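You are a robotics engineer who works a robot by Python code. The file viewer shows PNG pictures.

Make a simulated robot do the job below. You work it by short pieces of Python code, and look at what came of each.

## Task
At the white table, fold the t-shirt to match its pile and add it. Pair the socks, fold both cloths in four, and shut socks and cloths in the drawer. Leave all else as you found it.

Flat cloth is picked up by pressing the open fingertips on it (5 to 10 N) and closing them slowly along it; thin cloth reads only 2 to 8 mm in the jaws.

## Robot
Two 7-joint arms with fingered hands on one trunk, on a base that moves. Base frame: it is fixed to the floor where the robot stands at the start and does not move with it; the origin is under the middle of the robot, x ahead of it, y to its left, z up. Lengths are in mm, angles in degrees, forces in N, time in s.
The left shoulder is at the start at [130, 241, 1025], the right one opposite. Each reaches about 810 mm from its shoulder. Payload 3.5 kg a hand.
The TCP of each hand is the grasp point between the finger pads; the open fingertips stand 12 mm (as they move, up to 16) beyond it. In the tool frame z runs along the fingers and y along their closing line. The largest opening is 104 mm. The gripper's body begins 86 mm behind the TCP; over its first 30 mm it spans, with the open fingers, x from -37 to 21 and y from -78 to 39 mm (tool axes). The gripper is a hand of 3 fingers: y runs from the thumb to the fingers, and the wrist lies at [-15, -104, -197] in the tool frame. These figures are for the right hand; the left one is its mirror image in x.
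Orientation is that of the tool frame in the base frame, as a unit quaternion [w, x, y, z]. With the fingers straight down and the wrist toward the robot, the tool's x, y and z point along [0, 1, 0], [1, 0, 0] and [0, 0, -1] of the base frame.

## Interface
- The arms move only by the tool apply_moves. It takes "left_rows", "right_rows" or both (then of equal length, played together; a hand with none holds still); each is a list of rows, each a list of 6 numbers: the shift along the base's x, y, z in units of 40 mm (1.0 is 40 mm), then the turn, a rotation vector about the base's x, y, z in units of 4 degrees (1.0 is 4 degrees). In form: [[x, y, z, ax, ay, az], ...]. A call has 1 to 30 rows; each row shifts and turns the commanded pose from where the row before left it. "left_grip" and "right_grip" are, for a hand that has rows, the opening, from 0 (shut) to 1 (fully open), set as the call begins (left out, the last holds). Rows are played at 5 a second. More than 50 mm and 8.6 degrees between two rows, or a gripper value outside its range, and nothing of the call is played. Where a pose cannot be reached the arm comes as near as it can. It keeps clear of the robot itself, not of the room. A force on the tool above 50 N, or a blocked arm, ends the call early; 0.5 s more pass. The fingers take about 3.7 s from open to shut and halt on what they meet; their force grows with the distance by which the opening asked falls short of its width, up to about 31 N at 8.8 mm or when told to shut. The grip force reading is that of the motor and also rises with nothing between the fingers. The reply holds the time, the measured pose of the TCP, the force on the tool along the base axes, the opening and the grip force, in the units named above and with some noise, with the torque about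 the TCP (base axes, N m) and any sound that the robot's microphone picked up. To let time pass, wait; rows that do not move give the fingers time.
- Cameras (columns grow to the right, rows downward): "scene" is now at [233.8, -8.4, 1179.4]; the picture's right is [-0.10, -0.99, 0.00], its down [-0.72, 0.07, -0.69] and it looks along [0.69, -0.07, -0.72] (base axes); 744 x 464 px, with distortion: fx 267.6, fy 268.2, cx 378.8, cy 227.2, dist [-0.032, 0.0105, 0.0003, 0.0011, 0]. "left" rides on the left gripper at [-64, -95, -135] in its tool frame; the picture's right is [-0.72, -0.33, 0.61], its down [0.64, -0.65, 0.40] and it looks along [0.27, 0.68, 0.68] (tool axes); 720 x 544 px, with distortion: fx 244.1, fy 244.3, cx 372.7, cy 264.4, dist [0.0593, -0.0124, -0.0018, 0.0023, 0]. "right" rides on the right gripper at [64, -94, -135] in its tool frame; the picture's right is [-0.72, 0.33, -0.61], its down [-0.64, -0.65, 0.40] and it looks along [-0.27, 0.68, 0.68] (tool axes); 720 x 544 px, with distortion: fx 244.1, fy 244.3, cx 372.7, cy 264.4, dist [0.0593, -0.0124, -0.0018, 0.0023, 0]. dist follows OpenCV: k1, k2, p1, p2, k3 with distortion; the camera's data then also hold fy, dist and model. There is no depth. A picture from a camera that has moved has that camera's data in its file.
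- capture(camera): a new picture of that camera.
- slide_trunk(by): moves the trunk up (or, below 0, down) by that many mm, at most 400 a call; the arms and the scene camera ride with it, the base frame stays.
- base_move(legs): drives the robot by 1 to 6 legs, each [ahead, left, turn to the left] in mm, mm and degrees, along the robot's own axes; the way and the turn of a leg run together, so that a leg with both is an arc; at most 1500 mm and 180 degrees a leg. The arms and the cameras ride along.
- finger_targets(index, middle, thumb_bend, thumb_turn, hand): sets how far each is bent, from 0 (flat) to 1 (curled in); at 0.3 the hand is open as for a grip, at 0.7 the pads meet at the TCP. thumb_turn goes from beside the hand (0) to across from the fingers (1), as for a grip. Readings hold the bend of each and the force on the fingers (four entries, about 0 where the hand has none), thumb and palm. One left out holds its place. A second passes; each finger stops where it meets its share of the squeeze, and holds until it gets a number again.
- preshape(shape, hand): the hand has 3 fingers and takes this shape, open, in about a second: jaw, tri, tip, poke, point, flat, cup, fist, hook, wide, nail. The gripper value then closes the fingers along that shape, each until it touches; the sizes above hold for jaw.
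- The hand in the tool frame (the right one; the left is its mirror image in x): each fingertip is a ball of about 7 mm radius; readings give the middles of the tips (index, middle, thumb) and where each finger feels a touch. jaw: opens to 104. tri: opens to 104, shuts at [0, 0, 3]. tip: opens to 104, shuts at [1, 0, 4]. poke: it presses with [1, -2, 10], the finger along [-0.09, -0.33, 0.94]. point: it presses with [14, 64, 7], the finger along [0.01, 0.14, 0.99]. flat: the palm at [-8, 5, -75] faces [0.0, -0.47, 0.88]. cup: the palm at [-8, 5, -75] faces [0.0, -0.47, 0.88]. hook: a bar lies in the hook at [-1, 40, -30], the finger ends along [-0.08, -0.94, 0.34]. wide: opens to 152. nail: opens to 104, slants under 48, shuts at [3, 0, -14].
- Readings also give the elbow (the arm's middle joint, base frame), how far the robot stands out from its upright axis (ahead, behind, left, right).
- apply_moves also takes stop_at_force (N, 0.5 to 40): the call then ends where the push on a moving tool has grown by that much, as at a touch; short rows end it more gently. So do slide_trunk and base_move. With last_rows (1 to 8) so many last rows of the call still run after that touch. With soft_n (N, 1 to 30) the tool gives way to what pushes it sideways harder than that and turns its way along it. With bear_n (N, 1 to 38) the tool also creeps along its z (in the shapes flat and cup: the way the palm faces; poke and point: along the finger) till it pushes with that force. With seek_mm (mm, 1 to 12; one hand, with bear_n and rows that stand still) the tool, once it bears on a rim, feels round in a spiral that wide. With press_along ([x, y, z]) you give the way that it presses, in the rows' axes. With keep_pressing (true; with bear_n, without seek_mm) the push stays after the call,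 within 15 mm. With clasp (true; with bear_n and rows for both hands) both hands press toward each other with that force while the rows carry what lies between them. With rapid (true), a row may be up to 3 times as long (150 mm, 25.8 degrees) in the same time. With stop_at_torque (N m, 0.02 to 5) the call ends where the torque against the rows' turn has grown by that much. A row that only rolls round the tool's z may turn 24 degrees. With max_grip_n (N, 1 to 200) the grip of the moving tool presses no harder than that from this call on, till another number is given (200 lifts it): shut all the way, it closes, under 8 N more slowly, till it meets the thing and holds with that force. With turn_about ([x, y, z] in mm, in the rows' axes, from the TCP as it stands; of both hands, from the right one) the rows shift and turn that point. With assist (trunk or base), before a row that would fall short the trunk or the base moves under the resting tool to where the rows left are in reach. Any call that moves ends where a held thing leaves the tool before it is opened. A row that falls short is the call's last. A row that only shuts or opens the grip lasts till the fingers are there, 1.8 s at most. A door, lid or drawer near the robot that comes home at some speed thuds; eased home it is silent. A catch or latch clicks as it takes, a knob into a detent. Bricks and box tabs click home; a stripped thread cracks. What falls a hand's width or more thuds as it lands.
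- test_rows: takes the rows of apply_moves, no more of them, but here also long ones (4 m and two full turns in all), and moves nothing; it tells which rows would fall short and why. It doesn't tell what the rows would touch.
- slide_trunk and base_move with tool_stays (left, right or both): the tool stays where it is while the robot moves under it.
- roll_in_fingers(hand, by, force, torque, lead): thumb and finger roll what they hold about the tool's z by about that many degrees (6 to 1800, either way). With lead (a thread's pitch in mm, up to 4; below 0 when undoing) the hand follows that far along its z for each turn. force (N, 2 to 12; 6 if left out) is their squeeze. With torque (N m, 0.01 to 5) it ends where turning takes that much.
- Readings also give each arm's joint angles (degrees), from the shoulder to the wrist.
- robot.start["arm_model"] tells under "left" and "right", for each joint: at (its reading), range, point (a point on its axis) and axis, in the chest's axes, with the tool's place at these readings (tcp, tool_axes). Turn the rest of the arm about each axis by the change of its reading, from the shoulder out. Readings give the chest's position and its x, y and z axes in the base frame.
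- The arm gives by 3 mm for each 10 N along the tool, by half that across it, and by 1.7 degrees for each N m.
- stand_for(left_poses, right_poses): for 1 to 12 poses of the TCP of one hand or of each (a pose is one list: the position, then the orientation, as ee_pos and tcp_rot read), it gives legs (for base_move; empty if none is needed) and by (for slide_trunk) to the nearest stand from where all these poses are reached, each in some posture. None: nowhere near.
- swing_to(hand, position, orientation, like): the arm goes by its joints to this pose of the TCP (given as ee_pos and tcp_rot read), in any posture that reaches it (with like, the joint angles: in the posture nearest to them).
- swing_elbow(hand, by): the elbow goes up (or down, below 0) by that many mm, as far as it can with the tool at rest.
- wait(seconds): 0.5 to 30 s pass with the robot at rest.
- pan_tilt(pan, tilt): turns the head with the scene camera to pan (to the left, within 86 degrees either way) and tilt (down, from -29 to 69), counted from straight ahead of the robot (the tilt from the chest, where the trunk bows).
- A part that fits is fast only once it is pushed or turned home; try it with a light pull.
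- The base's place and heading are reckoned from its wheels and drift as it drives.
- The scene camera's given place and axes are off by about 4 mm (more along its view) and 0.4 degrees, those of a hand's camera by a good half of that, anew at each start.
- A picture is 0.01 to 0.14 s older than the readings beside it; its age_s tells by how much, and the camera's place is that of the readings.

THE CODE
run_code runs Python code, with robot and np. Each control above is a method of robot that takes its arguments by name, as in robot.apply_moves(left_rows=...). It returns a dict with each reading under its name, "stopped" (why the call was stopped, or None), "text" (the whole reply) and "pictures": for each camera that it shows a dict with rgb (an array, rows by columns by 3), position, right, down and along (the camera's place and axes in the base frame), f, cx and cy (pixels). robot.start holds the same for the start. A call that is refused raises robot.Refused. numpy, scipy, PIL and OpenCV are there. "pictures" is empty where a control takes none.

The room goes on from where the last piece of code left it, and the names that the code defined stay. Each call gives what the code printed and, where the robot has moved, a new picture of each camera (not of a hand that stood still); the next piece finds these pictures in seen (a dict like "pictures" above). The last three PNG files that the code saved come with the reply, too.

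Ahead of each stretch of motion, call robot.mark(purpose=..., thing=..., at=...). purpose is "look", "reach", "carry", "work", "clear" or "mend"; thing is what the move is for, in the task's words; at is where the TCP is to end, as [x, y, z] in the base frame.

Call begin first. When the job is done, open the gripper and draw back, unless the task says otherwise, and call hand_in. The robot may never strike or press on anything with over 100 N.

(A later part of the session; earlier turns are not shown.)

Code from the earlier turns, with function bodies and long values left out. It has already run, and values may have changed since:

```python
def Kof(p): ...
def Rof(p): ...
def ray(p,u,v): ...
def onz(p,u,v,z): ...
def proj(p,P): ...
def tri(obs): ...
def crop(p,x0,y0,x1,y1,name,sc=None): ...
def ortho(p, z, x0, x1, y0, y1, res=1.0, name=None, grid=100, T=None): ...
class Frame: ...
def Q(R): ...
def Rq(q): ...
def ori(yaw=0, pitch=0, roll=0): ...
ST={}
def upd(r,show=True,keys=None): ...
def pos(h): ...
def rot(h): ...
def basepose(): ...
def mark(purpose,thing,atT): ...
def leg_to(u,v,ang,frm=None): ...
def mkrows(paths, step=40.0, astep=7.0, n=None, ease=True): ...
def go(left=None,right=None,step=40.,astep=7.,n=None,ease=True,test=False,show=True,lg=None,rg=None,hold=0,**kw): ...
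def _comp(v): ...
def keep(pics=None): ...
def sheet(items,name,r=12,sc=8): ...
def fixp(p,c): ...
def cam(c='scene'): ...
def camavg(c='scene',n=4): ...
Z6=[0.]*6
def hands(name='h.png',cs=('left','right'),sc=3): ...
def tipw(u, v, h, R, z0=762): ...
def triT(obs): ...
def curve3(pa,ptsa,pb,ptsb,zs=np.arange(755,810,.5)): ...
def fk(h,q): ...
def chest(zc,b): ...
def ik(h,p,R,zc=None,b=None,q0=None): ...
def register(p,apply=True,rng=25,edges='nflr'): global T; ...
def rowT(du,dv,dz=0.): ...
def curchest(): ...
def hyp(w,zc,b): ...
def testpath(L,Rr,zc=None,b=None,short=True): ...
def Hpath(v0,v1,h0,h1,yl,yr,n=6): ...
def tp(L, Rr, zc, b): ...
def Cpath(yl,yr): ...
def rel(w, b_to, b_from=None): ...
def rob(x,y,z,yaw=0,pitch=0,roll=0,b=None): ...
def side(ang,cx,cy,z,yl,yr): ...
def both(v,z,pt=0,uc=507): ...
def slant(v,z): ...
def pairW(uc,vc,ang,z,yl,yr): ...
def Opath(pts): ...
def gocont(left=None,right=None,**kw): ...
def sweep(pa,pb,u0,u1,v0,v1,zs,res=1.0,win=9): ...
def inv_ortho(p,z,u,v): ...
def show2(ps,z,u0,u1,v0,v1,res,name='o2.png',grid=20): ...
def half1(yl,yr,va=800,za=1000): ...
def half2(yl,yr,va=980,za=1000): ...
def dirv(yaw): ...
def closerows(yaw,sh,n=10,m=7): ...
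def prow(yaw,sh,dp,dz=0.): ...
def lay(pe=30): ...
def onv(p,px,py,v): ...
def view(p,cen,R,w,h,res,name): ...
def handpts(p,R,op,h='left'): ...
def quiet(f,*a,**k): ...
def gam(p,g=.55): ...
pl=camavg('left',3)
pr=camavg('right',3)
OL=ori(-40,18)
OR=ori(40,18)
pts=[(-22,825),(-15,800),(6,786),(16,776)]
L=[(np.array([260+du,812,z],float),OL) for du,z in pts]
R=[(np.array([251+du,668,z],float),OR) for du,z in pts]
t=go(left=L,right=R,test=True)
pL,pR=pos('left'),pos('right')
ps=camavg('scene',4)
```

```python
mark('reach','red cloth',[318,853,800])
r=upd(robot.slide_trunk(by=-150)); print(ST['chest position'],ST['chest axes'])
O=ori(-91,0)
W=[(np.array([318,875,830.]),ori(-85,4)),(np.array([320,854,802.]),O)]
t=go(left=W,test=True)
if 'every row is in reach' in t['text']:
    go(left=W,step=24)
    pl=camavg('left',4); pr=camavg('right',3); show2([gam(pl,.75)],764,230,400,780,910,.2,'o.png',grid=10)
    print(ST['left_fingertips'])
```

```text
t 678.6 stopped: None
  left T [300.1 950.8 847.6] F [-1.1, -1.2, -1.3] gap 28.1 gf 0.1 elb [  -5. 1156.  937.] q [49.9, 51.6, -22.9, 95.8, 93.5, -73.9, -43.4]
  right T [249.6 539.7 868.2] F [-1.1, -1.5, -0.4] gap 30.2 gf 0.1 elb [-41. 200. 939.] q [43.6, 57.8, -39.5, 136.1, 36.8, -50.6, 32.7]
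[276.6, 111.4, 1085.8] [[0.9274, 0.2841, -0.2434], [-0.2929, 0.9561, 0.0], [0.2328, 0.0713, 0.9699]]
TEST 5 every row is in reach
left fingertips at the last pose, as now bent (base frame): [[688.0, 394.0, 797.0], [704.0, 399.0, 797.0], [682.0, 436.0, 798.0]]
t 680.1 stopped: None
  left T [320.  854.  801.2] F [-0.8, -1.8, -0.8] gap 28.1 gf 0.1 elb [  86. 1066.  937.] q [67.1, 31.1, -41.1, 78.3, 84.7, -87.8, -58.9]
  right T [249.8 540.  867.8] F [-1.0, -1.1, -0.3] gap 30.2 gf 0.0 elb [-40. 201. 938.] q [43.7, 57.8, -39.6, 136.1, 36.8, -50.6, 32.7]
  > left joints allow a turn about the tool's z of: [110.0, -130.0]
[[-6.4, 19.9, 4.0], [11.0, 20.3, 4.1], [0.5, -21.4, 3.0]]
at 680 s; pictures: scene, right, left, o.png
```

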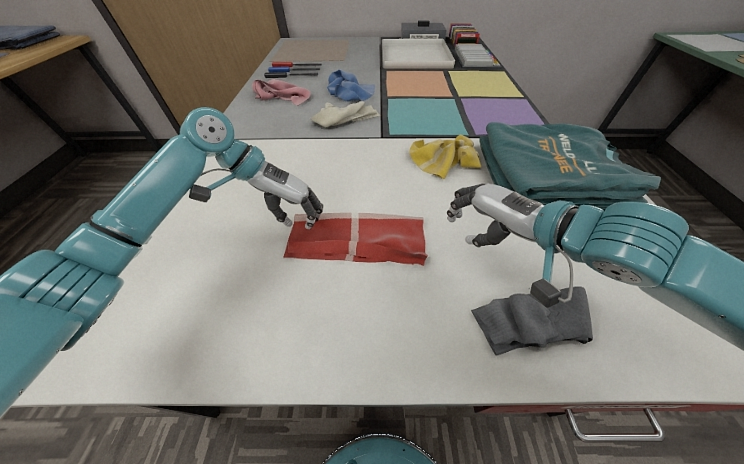

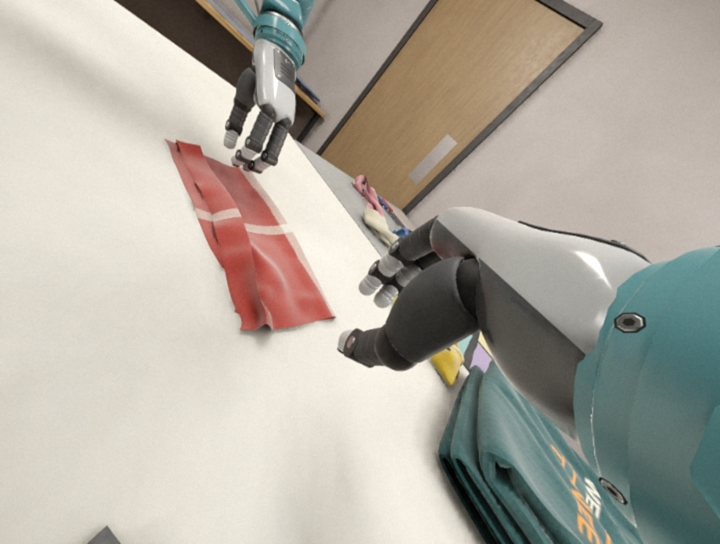

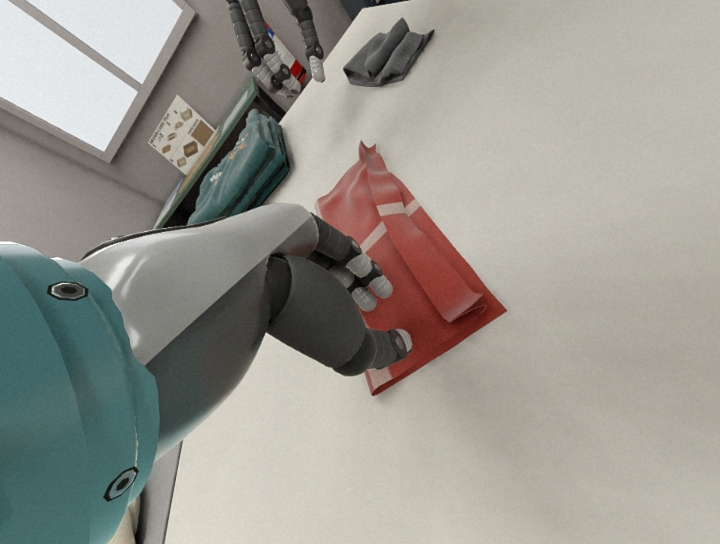

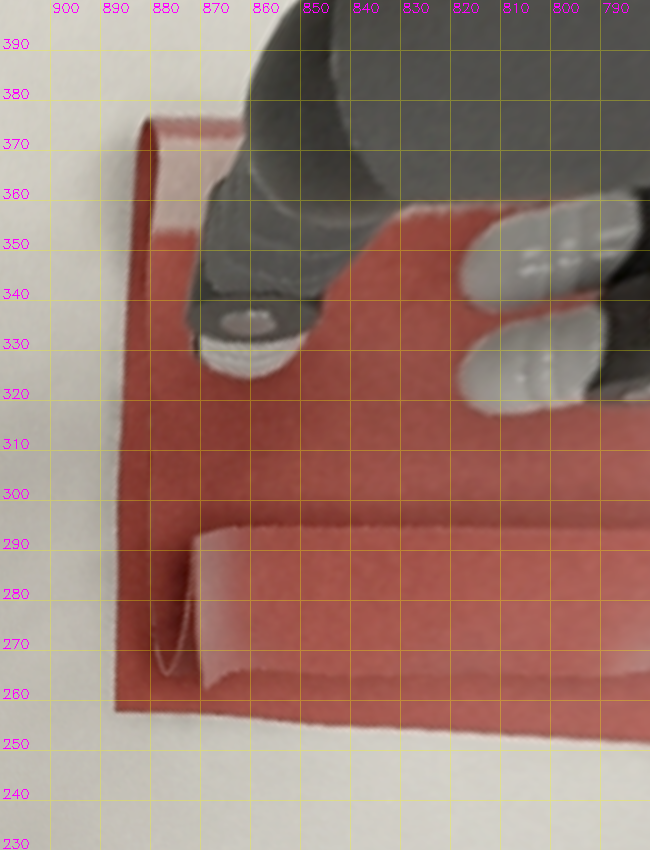

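```python
mark('reach','red cloth',[317,853,773])
go(left=[(np.array([317,853.5,790.]),O),(np.array([317,853.5,777.]),O)],step=14,show=False)
r=upd(robot.apply_moves(left_rows=[Z6]*3,bear_n=6),False)
r=upd(robot.apply_moves(left_rows=closerows(-91,12,9,6),left_grip=0,bear_n=6,max_grip_n=16))
print(ST['left_fingertips'])
mark('work','red cloth',[314,790,850])
go(left=[(np.array([317,835,795.]),O),(np.array([315,800,840.]),ori(-91,4))],step=14,hold=1)
pl=camavg('left',3); pr=camavg('right',3); crop(gam(pr,.8),130,60,350,340,'c3.png'); crop(gam(pl,.75),320,150,540,420,'c2.png')
```

```text
t 684.4 stopped: None
  left T [316.5 841.  772.7] F [-1.7, -2.7, 2.6] gap 0.0 gf 15.7 elb [  81. 1059.  923.] q [64.3, 29.6, -42.1, 77.7, 82.6, -84.8, -60.0]
  right T [249.4 539.7 867.7] F [-1.2, -0.9, -0.2] gap 30.2 gf 0.1 elb [-40. 201. 938.] q [43.7, 57.8, -39.6, 136.1, 36.8, -50.6, 32.7]
  > left_mean force: [-1.3, -1.42, 5.73]
  > right_mean force: [-1.11, -0.56, -0.21]
  > left joints allow a turn about the tool's z of: [110.0, -170.0]
[[-3.6, -3.0, 1.9], [11.2, -0.5, 4.1], [2.0, -10.3, 2.7]]
t 686.3 stopped: None
  left T [315.7 800.6 838. ] F [-0.7, -1.2, -1.0] gap 0.0 gf 15.7 elb [  99. 1044.  939.] q [69.1, 26.4, -40.0, 80.9, 85.3, -87.8, -51.5]
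  right T [249.8 540.  867.6] F [-1.0, -1.5, 0.3] gap 30.2 gf 0.0 elb [-40. 201. 938.] q [43.7, 57.8, -39.6, 136.0, 36.8, -50.6, 32.7]
  > left joints allow a turn about the tool's z of: [110.0, -120.0]
at 686 s; pictures: scene, left, c3.png, c2.png
```

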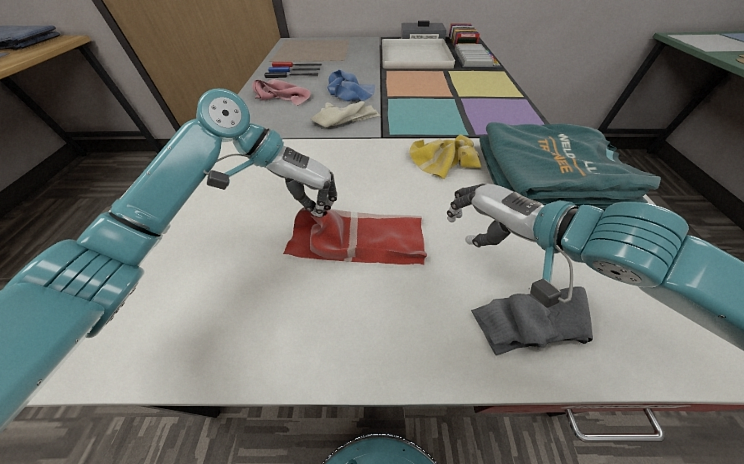

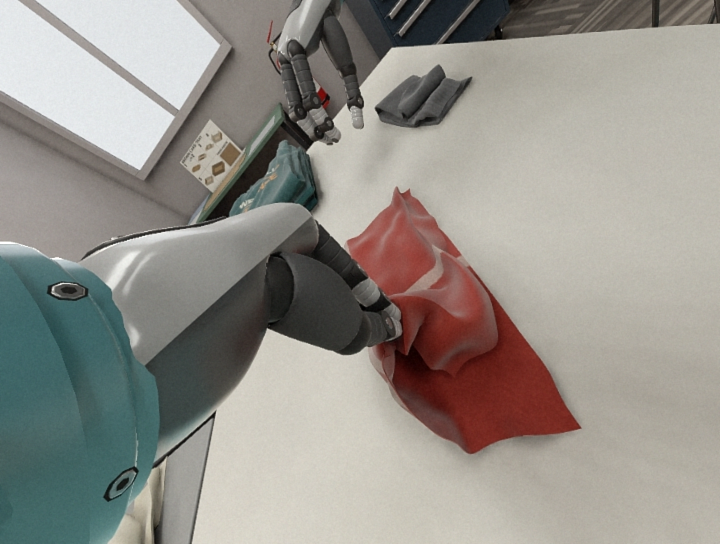

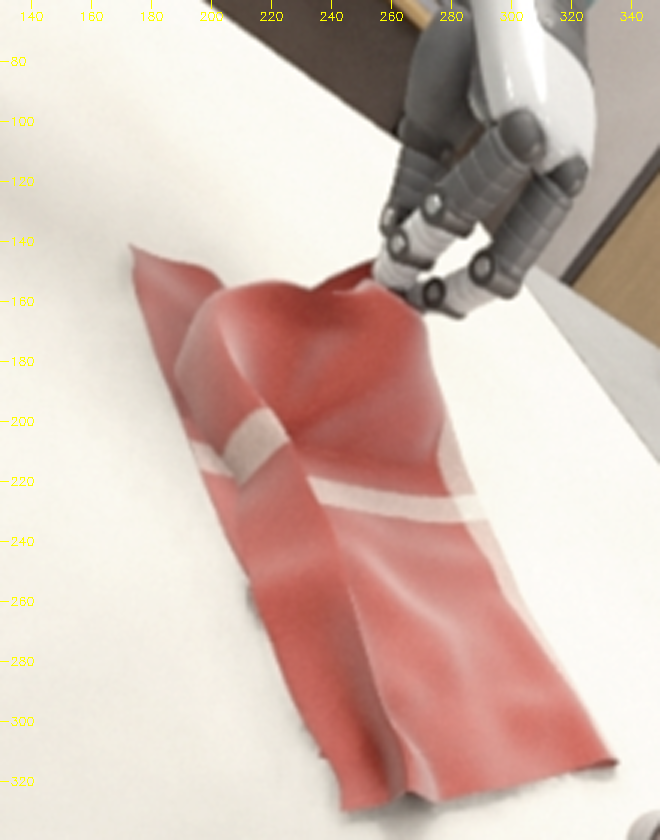

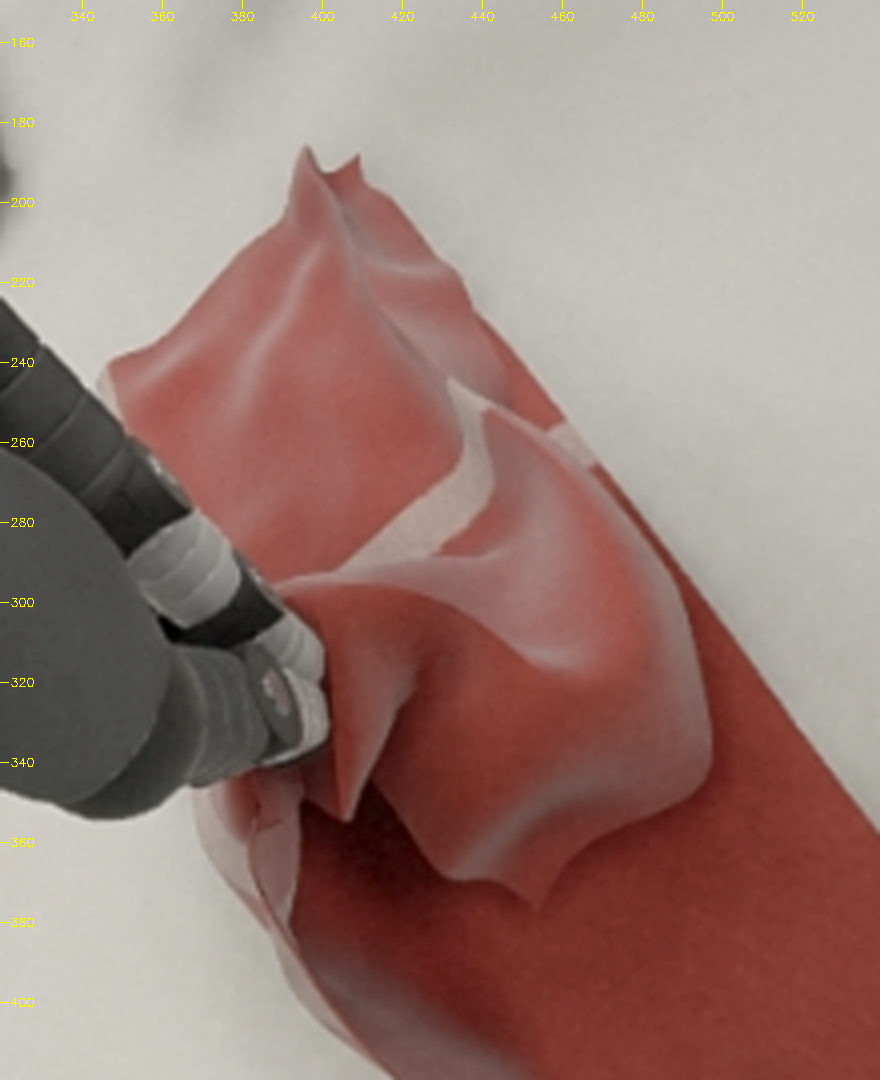

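```python
mark('mend','red cloth',[317,836,778])
go(left=[(np.array([317,830,805.]),O),(np.array([317,840,786.]),O),(np.array([317,836,778.]),O)],step=14,show=False)
r=gocont(left=[(np.array([317,836,780.]),O)],n=2,hold=2,lg=.14,show=False)
r=gocont(left=[(np.array([317,837,800.]),O),(np.array([317,853,806.]),O)],step=10,hold=1,lg=.36)
pl=camavg('left',4); pr=camavg('right',3); show2([gam(pl,.75)],764,230,400,780,910,.2,'o.png',grid=10); crop(gam(pr,.8),130,60,350,340,'c3.png')
```

```text
t 690.7 stopped: None
  left T [316.8 853.4 806.1] F [-0.9, -1.9, -1.7] gap 37.8 gf 0.2 elb [  84. 1066.  935.] q [66.5, 31.2, -39.9, 79.9, 84.1, -88.7, -57.9]
  right T [249.7 539.9 867.5] F [-0.7, -1.5, -0.1] gap 30.2 gf 0.0 elb [-40. 201. 938.] q [43.6, 57.8, -39.6, 136.0, 36.8, -50.6, 32.7]
  > left joints allow a turn about the tool's z of: [110.0, -130.0]
at 691 s; pictures: scene, left, o.png, c3.png
```

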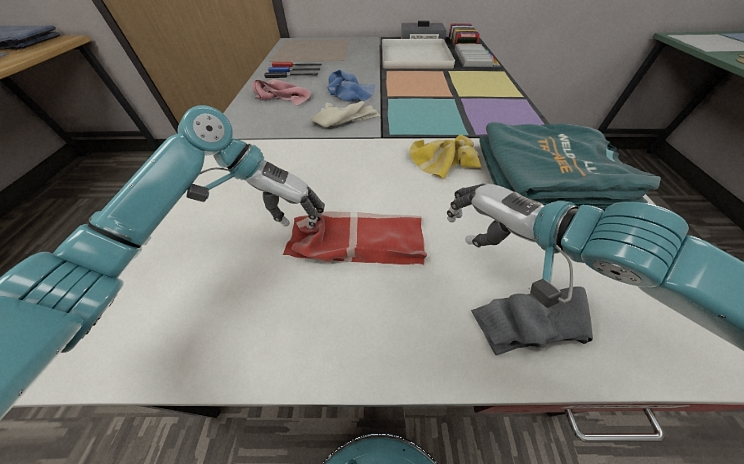

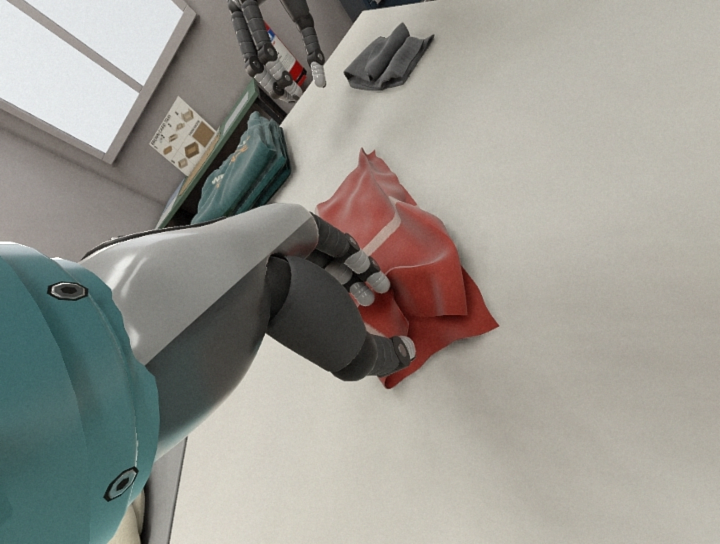

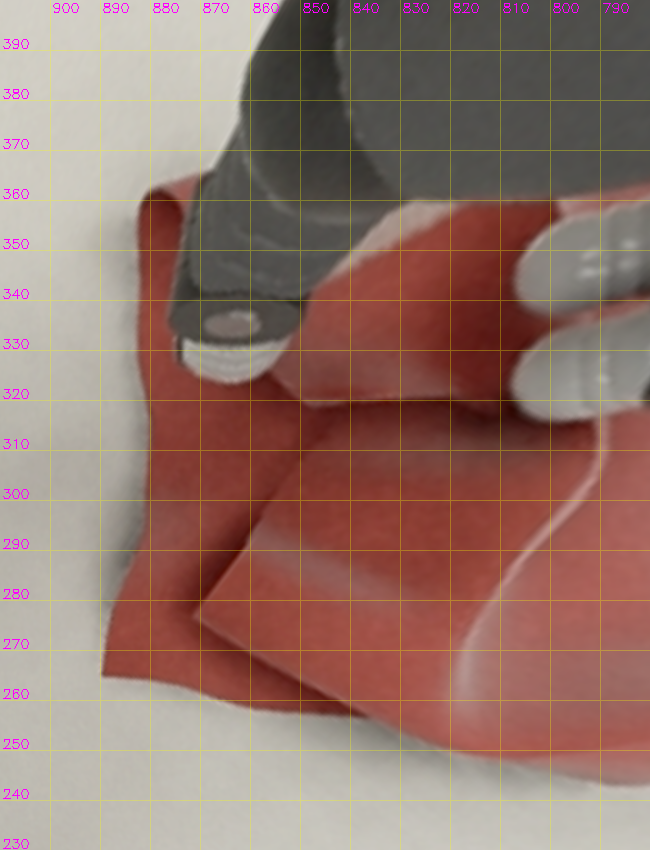

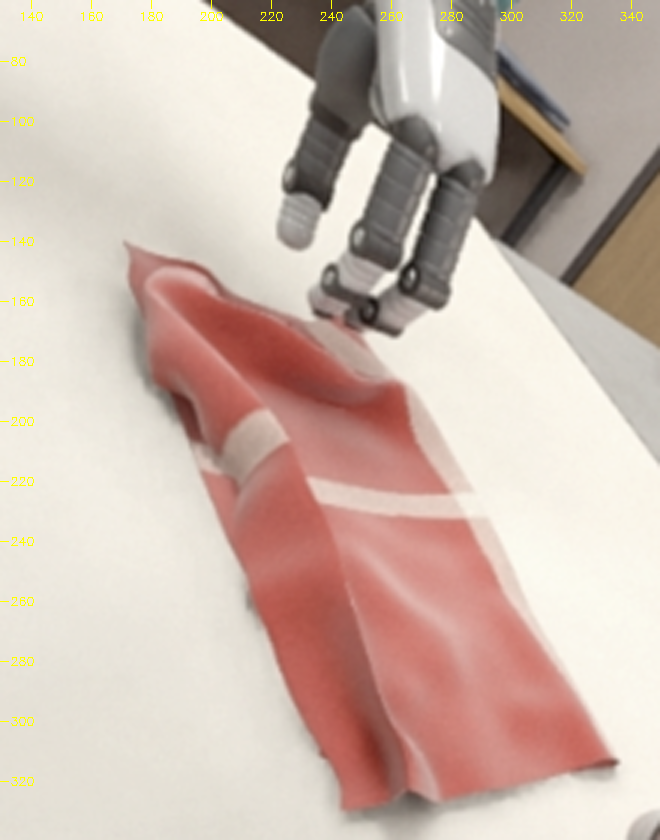

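```python
ps=camavg('scene',4); show2([gam(ps,.75)],764,200,420,560,920,.35,'o.png',grid=50)
for yl,yr,pt in [(-90,90,0),(-90,90,10),(-80,80,0),(-90,90,20)]:
    Lp=[(np.array(p,float),ori(yl,pt)) for p in [(255,742,800),(255,742,773),(255,742,925),(255,800,860),(255,880,780)]]
    Rp=[(np.array(p,float),ori(yr,pt)) for p in [(364,738,800),(364,738,773),(364,738,925),(364,796,860),(364,876,780)]]
    t=quiet(go,left=Lp,right=Rp,test=True); print(yl,yr,pt,'to left',t['text'].split('left fingertips')[0][:400])
    Lp=[(np.array(p,float),ori(yl,pt)) for p in [(255,742,800),(255,742,773),(255,790,925),(255,720,860),(255,630,780)]]
    Rp=[(np.array(p,float),ori(yr,pt)) for p in [(364,738,800),(364,738,773),(364,786,925),(364,716,860),(364,626,780)]]
    t=quiet(go,left=Lp,right=Rp,test=True); print(yl,yr,pt,'to right',t['text'].split('left fingertips')[0][:400])
```

```text
-90 90 0 to left right hand would fall short: row 20, 21, 22, 23 (row 20: joint 2 at its end (1 is at the shoulder); short by 17.0 mm and 0.0 degrees; the last pose is in reach with the trunk moved by -150.0 mm; with assist the robot looks for a place from which the rows are in reach)

-90 90 0 to right every row is in reach

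-90 90 10 to left right hand would fall short: row 20, 21, 22 (row 20: joint 2 at its end (1 is at the shoulder); short by 17.0 mm and 0.0 degrees; the last pose is in reach with the trunk moved by -150.0 mm; with assist the robot looks for a place from which the rows are in reach)

-90 90 10 to right every row is in reach

-80 80 0 to left right hand would fall short: row 19, 20, 21 (row 19: joint 2 at its end (1 is at the shoulder); short by 5.0 mm and 0.0 degrees; the last pose is in reach with the trunk moved by -150.0 mm; with assist the robot looks for a place from which the rows are in reach)

-80 80 0 to right every row is in reach

-90 90 20 to left right hand would fall short: row 21, 22 (row 21: the arm is stretched; short by 31.0 mm and 0.0 degrees; the last pose is in reach with the trunk moved by -150.0 mm; with assist the robot looks for a place from which the rows are in reach)

-90 90 20 to right every row is in reach
at 691 s; pictures: scene, o.png
```

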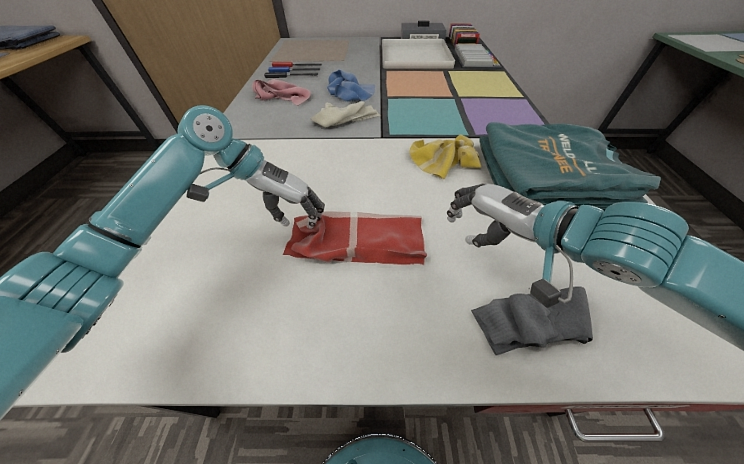

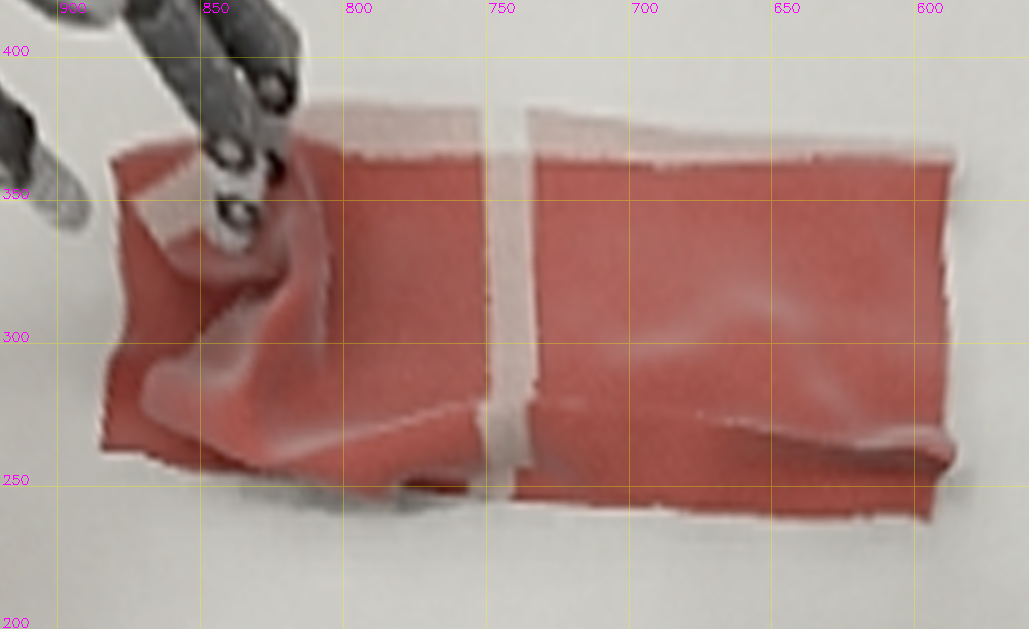

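```python
ORm=ori(90,2); OL0=ori(-5,0)
L=[(np.array([316,852,818.]),ori(-45,0)),(np.array([315,847,805.]),OL0),(np.array([315,847,778.]),OL0)]
R=[(np.array([320,660,845.]),ori(65,12)),(np.array([362,738,805.]),ORm),(np.array([362,740,778.]),ORm)]
t=go(left=L,right=R,test=True)
if 'every row is in reach' in t['text']:
    mark('mend','red cloth',L[-1][0])
    go(left=L,right=R,step=30,astep=8,lg=.3,rg=.3,show=False)
    r=upd(robot.apply_moves(right_rows=[Z6]*3,bear_n=6,keep_pressing=True),False)
    r=upd(robot.apply_moves(left_rows=[Z6]*3,bear_n=3),False)
    mark('mend','red cloth',[322,874,773])
    r=upd(robot.apply_moves(left_rows=[rowT(1.4,5.2)]*5,left_grip=.48,bear_n=3))
    pl=camavg('left',3); ps=camavg('scene',3); show2([gam(ps,.75)],764,200,420,560,920,.35,'o.png',grid=50)
```

```text
TEST 16 every row is in reach
left fingertips at the last pose, as now bent (base frame): [[712.0, 406.0, 774.0], [708.0, 423.0, 774.0], [659.0, 401.0, 774.0]]
right fingertips at the last pose, as now bent (base frame): [[749.0, 340.0, 775.0], [766.0, 345.0, 775.0], [769.0, 296.0, 774.0]]
t 697.8 stopped: None
  left T [321.4 873.1 772. ] F [-0.8, 0.0, 1.6] gap 38.5 gf 4.0 elb [  27. 1081.  881.] q [49.3, 34.2, -39.7, 110.2, 26.5, -83.9, 39.9]
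  right T [362.3 741.6 774.1] F [2.1, -1.9, 6.5] gap 28.1 gf 0.0 elb [138. 484. 981.] q [81.9, -2.8, -60.3, 39.7, 85.9, -68.7, -60.2]
  > right_still pressing with: 6
  > left joints allow a turn about the tool's z of: [190.0, -50.0]
at 698 s; pictures: scene, right, left, o.png
```

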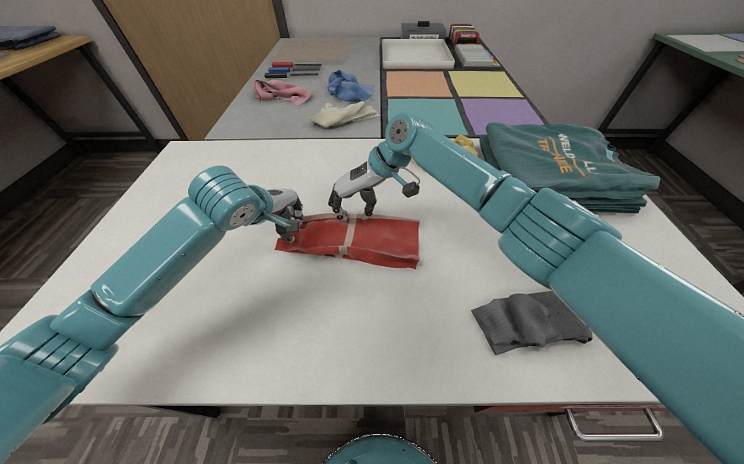

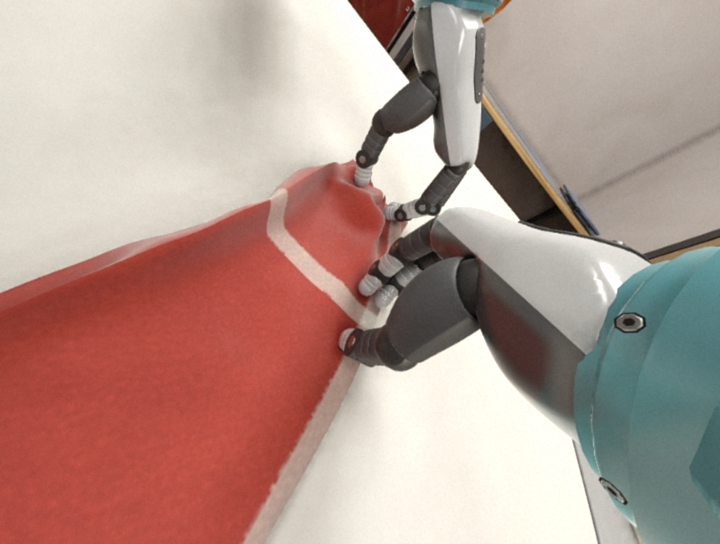

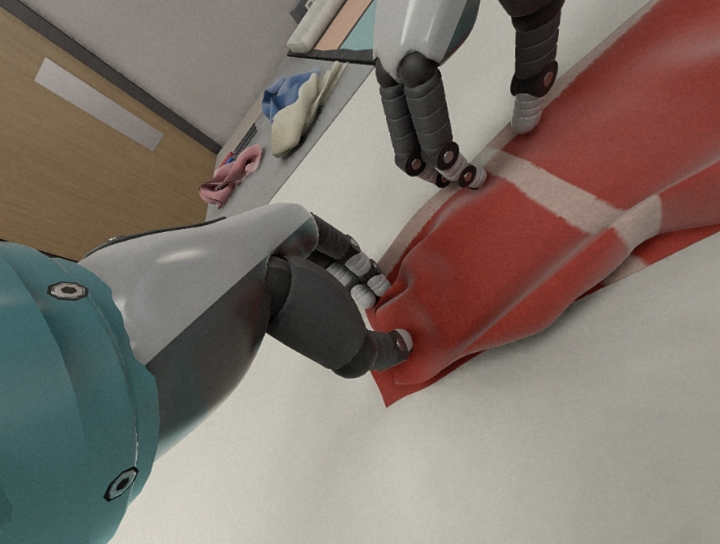

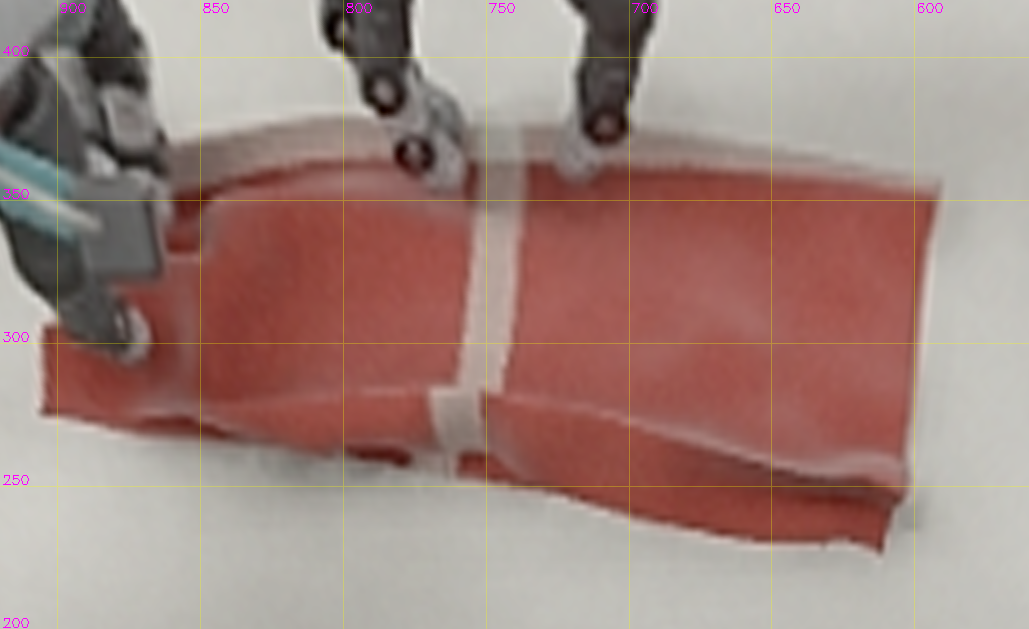

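```python
mark('reach','red cloth',[262,770,830])
go(left=[(pos('left')+[0,0,30],rot('left')),(np.array([270,850,830.]),ori(-45,5)),(np.array([240,800,835.]),ori(-75,5))],step=26,astep=8,lg=.3)
pl=camavg('left',4); ps=camavg('scene',4); pr=camavg('right',3)
show2([gam(ps,.75)],764,200,420,560,940,.35,'o.png',grid=50); crop(gam(pr,.8),220,130,430,300,'c3.png')
```

```text
t 699.5 stopped: stopped in row 3 (left hand): the held thing left the tool; the commanded pose is now the measured one
  left T [319.1 872.2 807.7] F [-0.6, -0.1, -0.8] gap 29.2 gf 0.1 elb [  33. 1089.  894.] q [52.0, 35.8, -37.5, 113.3, 32.5, -85.6, 35.4]
  right T [362.3 741.8 773.6] F [1.9, -1.8, 7.4] gap 31.0 gf 0.1 elb [138. 484. 980.] q [81.8, -2.8, -60.3, 39.7, 85.9, -68.6, -60.3]
  > right_still pressing with: 6
  > left joints allow a turn about the tool's z of: [190.0, -50.0]
  > stopped in row 3 (left hand): the held thing left the tool; the commanded pose is now the measured one
at 699 s; pictures: scene, left, o.png, c3.png
```

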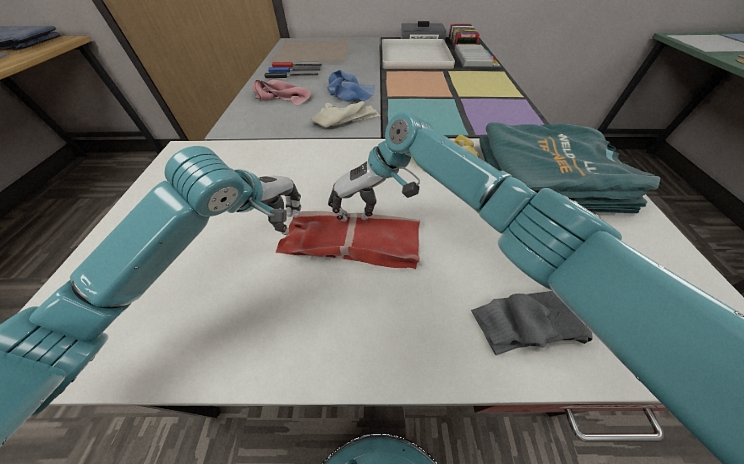

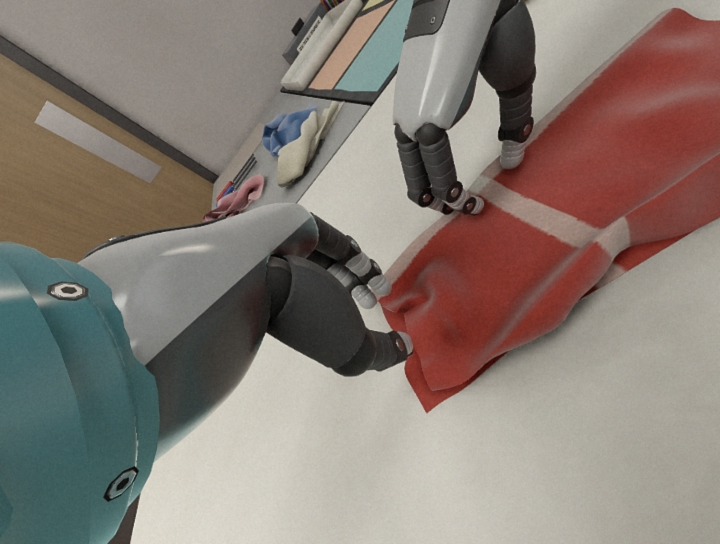

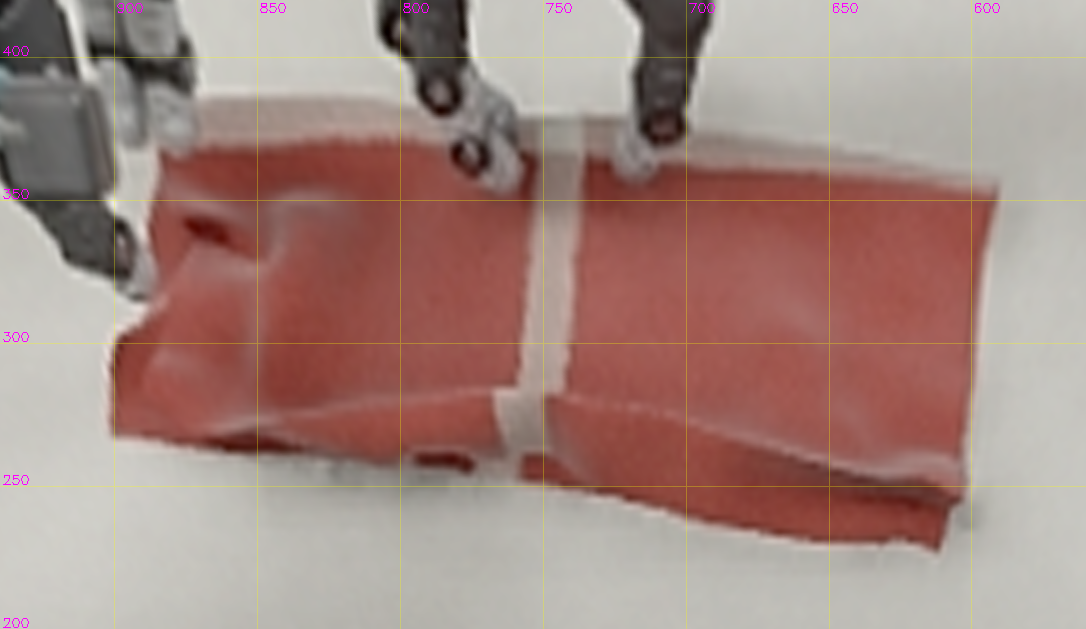

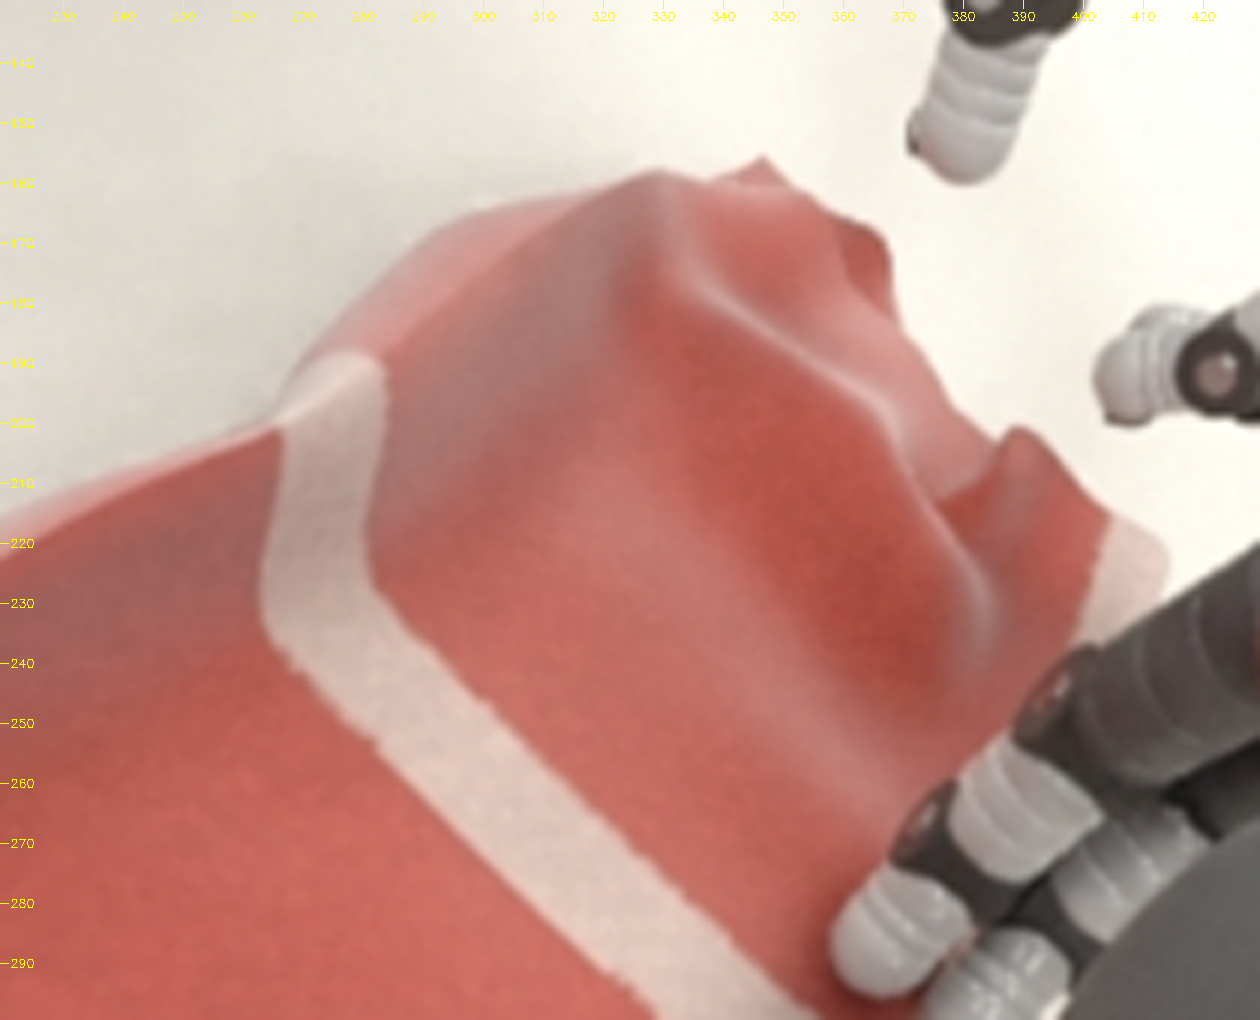

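```python
OLm=ori(-98,2); ORm=ori(82,2)
L=[(np.array([285,820,825.]),ori(-60,3)),(np.array([270,765,812.]),OLm),(np.array([270,760,800.]),OLm)]
R=[(pos('right')+[0,0,14],ori(88,2)),(np.array([360,745,796.]),ORm),(np.array([360,746.5,792.]),ORm)]
t=go(left=L,right=R,test=True)
if 'every row is in reach' in t['text']:
    mark('reach','red cloth',[270,760,774])
    gocont(right=[(pos('right')+[0,0,12],rot('right'))],n=2,show=False)
    gocont(left=L,right=R,step=24,astep=8,lg=.55,rg=.55)
    pl=camavg('left',3); pr=camavg('right',3); show2([gam(pl,.75),gam(pr,.8)],765,220,400,690,820,.25,'o.png',grid=10)
    print(ST['left_fingertips'],ST['right_fingertips'])
```

```text
TEST 16 every row is in reach
left fingertips at the last pose, as now bent (base frame): [[666.0, 287.0, 796.0], [683.0, 290.0, 796.0], [666.0, 334.0, 796.0]]
right fingertips at the last pose, as now bent (base frame): [[748.0, 345.0, 785.0], [765.0, 348.0, 785.0], [762.0, 300.0, 784.0]]
t 703.6 stopped: None
  left T [270.1 760.2 799.9] F [-0.7, -2.4, -1.6] gap 55.8 gf 0.1 elb [  89. 1036.  919.] q [65.1, 25.4, -46.5, 88.6, 83.5, -84.8, -50.8]
  right T [359.7 746.1 791. ] F [1.9, -1.6, -1.5] gap 55.4 gf 0.0 elb [140. 460. 981.] q [82.6, 2.1, -65.5, 51.6, 84.9, -64.0, -44.0]
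  > left joints allow a turn about the tool's z of: [90.0, -120.0]
  > right joints allow a turn about the tool's z of: [90.0, -10.0]
[[-5.7, 35.0, 4.3], [10.4, 35.7, 4.0], [-0.7, -36.8, 3.3]] [[6.5, 35.5, 3.3], [-10.8, 35.6, 4.3], [-0.2, -35.7, 2.5]]
at 704 s; pictures: scene, right, left, o.png
```

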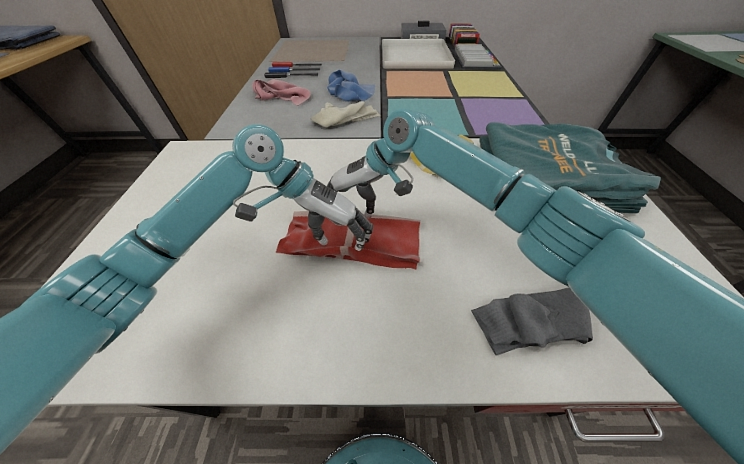

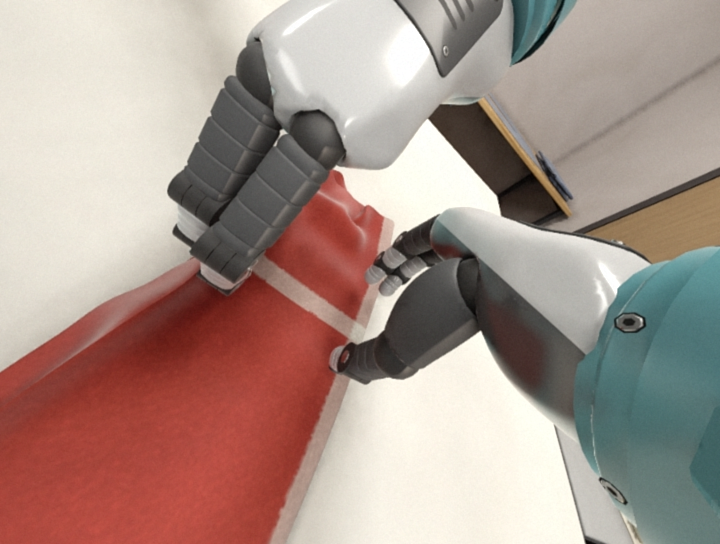

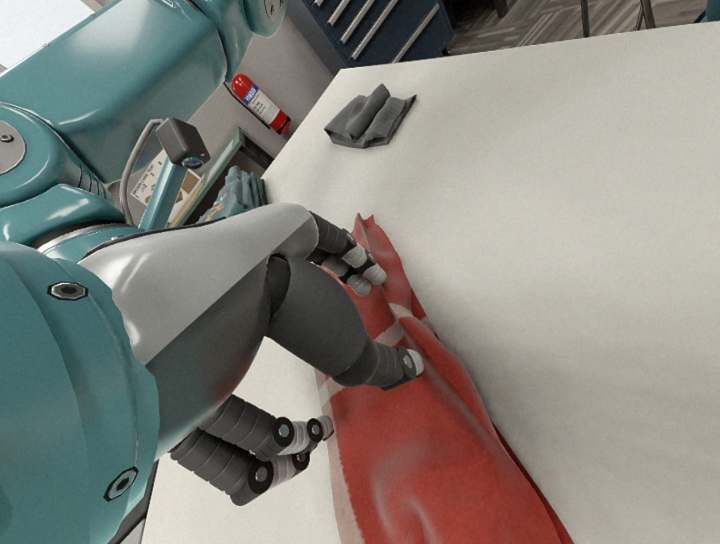

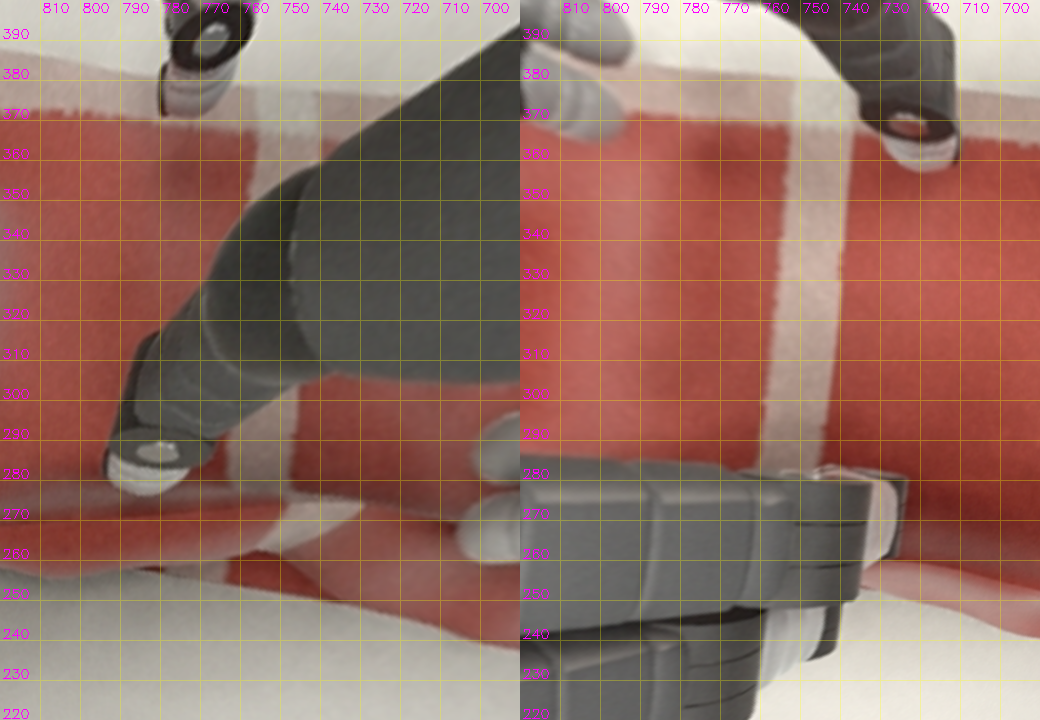

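```python
mark('reach','red cloth',[271,760,774])
go(left=[(np.array([271,760,778.]),OLm)],right=[(np.array([360,747,777.]),ORm)],step=12,show=False)
r=upd(robot.apply_moves(left_rows=[Z6]*3,right_rows=[Z6]*3,bear_n=7),False)
r=upd(robot.apply_moves(left_rows=[Z6]*12,right_rows=[Z6]*12,left_grip=0,right_grip=0,bear_n=7,max_grip_n=20))
print(ST['left_fingertips'],ST['right_fingertips'])
pL,pR=pos('left'),pos('right')
mark('work','red cloth',pL+[0,0,70])
go(left=[(np.array([pL[0]-1,pL[1],845]),OLm)],right=[(np.array([pR[0]+1,pR[1],845]),ORm)],step=16,hold=1)
ps=camavg('scene',3); crop(gam(ps,.75),260,150,440,290,'c1.png'); pl=camavg('left',3); crop(gam(pl,.75),280,190,600,544,'c2.png')
```

```text
t 708.8 stopped: None
  left T [271.3 759.5 773.4] F [-0.6, -1.2, 6.2] gap 3.6 gf 10.0 elb [  84. 1034.  909.] q [62.9, 24.9, -47.3, 86.5, 81.8, -82.4, -53.8]
  right T [359.9 748.3 773.6] F [1.3, -1.5, 5.9] gap 0.0 gf 20.5 elb [138. 466. 973.] q [81.0, 1.1, -65.4, 49.4, 84.1, -62.3, -45.7]
  > left_mean force: [-1.12, -0.71, 7.03]
  > right_mean force: [1.25, -3.0, 6.96]
  > left joints allow a turn about the tool's z of: [90.0, -140.0]
  > right joints allow a turn about the tool's z of: [80.0, -10.0]
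[[-5.8, -0.1, 2.6], [10.9, 2.5, 4.5], [0.0, -18.5, 3.8]] [[6.1, -1.4, 3.3], [-12.1, 0.3, 4.2], [0.0, -14.1, 2.9]]
t 710.5 stopped: None
  left T [269.8 759.1 841.4] F [-0.1, -2.4, -1.9] gap 0.0 gf 19.8 elb [ 100. 1036.  935.] q [68.7, 25.1, -44.7, 90.7, 85.4, -88.5, -46.5]
  right T [360.7 747.8 841.1] F [0.3, -1.6, -1.4] gap 0.0 gf 20.2 elb [ 147.  458. 1002.] q [86.5, 2.5, -63.0, 54.5, 84.5, -68.7, -39.8]
  > left joints allow a turn about the tool's z of: [80.0, -110.0]
  > right joints allow a turn about the tool's z of: [80.0, -20.0]
at 711 s; pictures: scene, right, left, c1.png, c2.png
```

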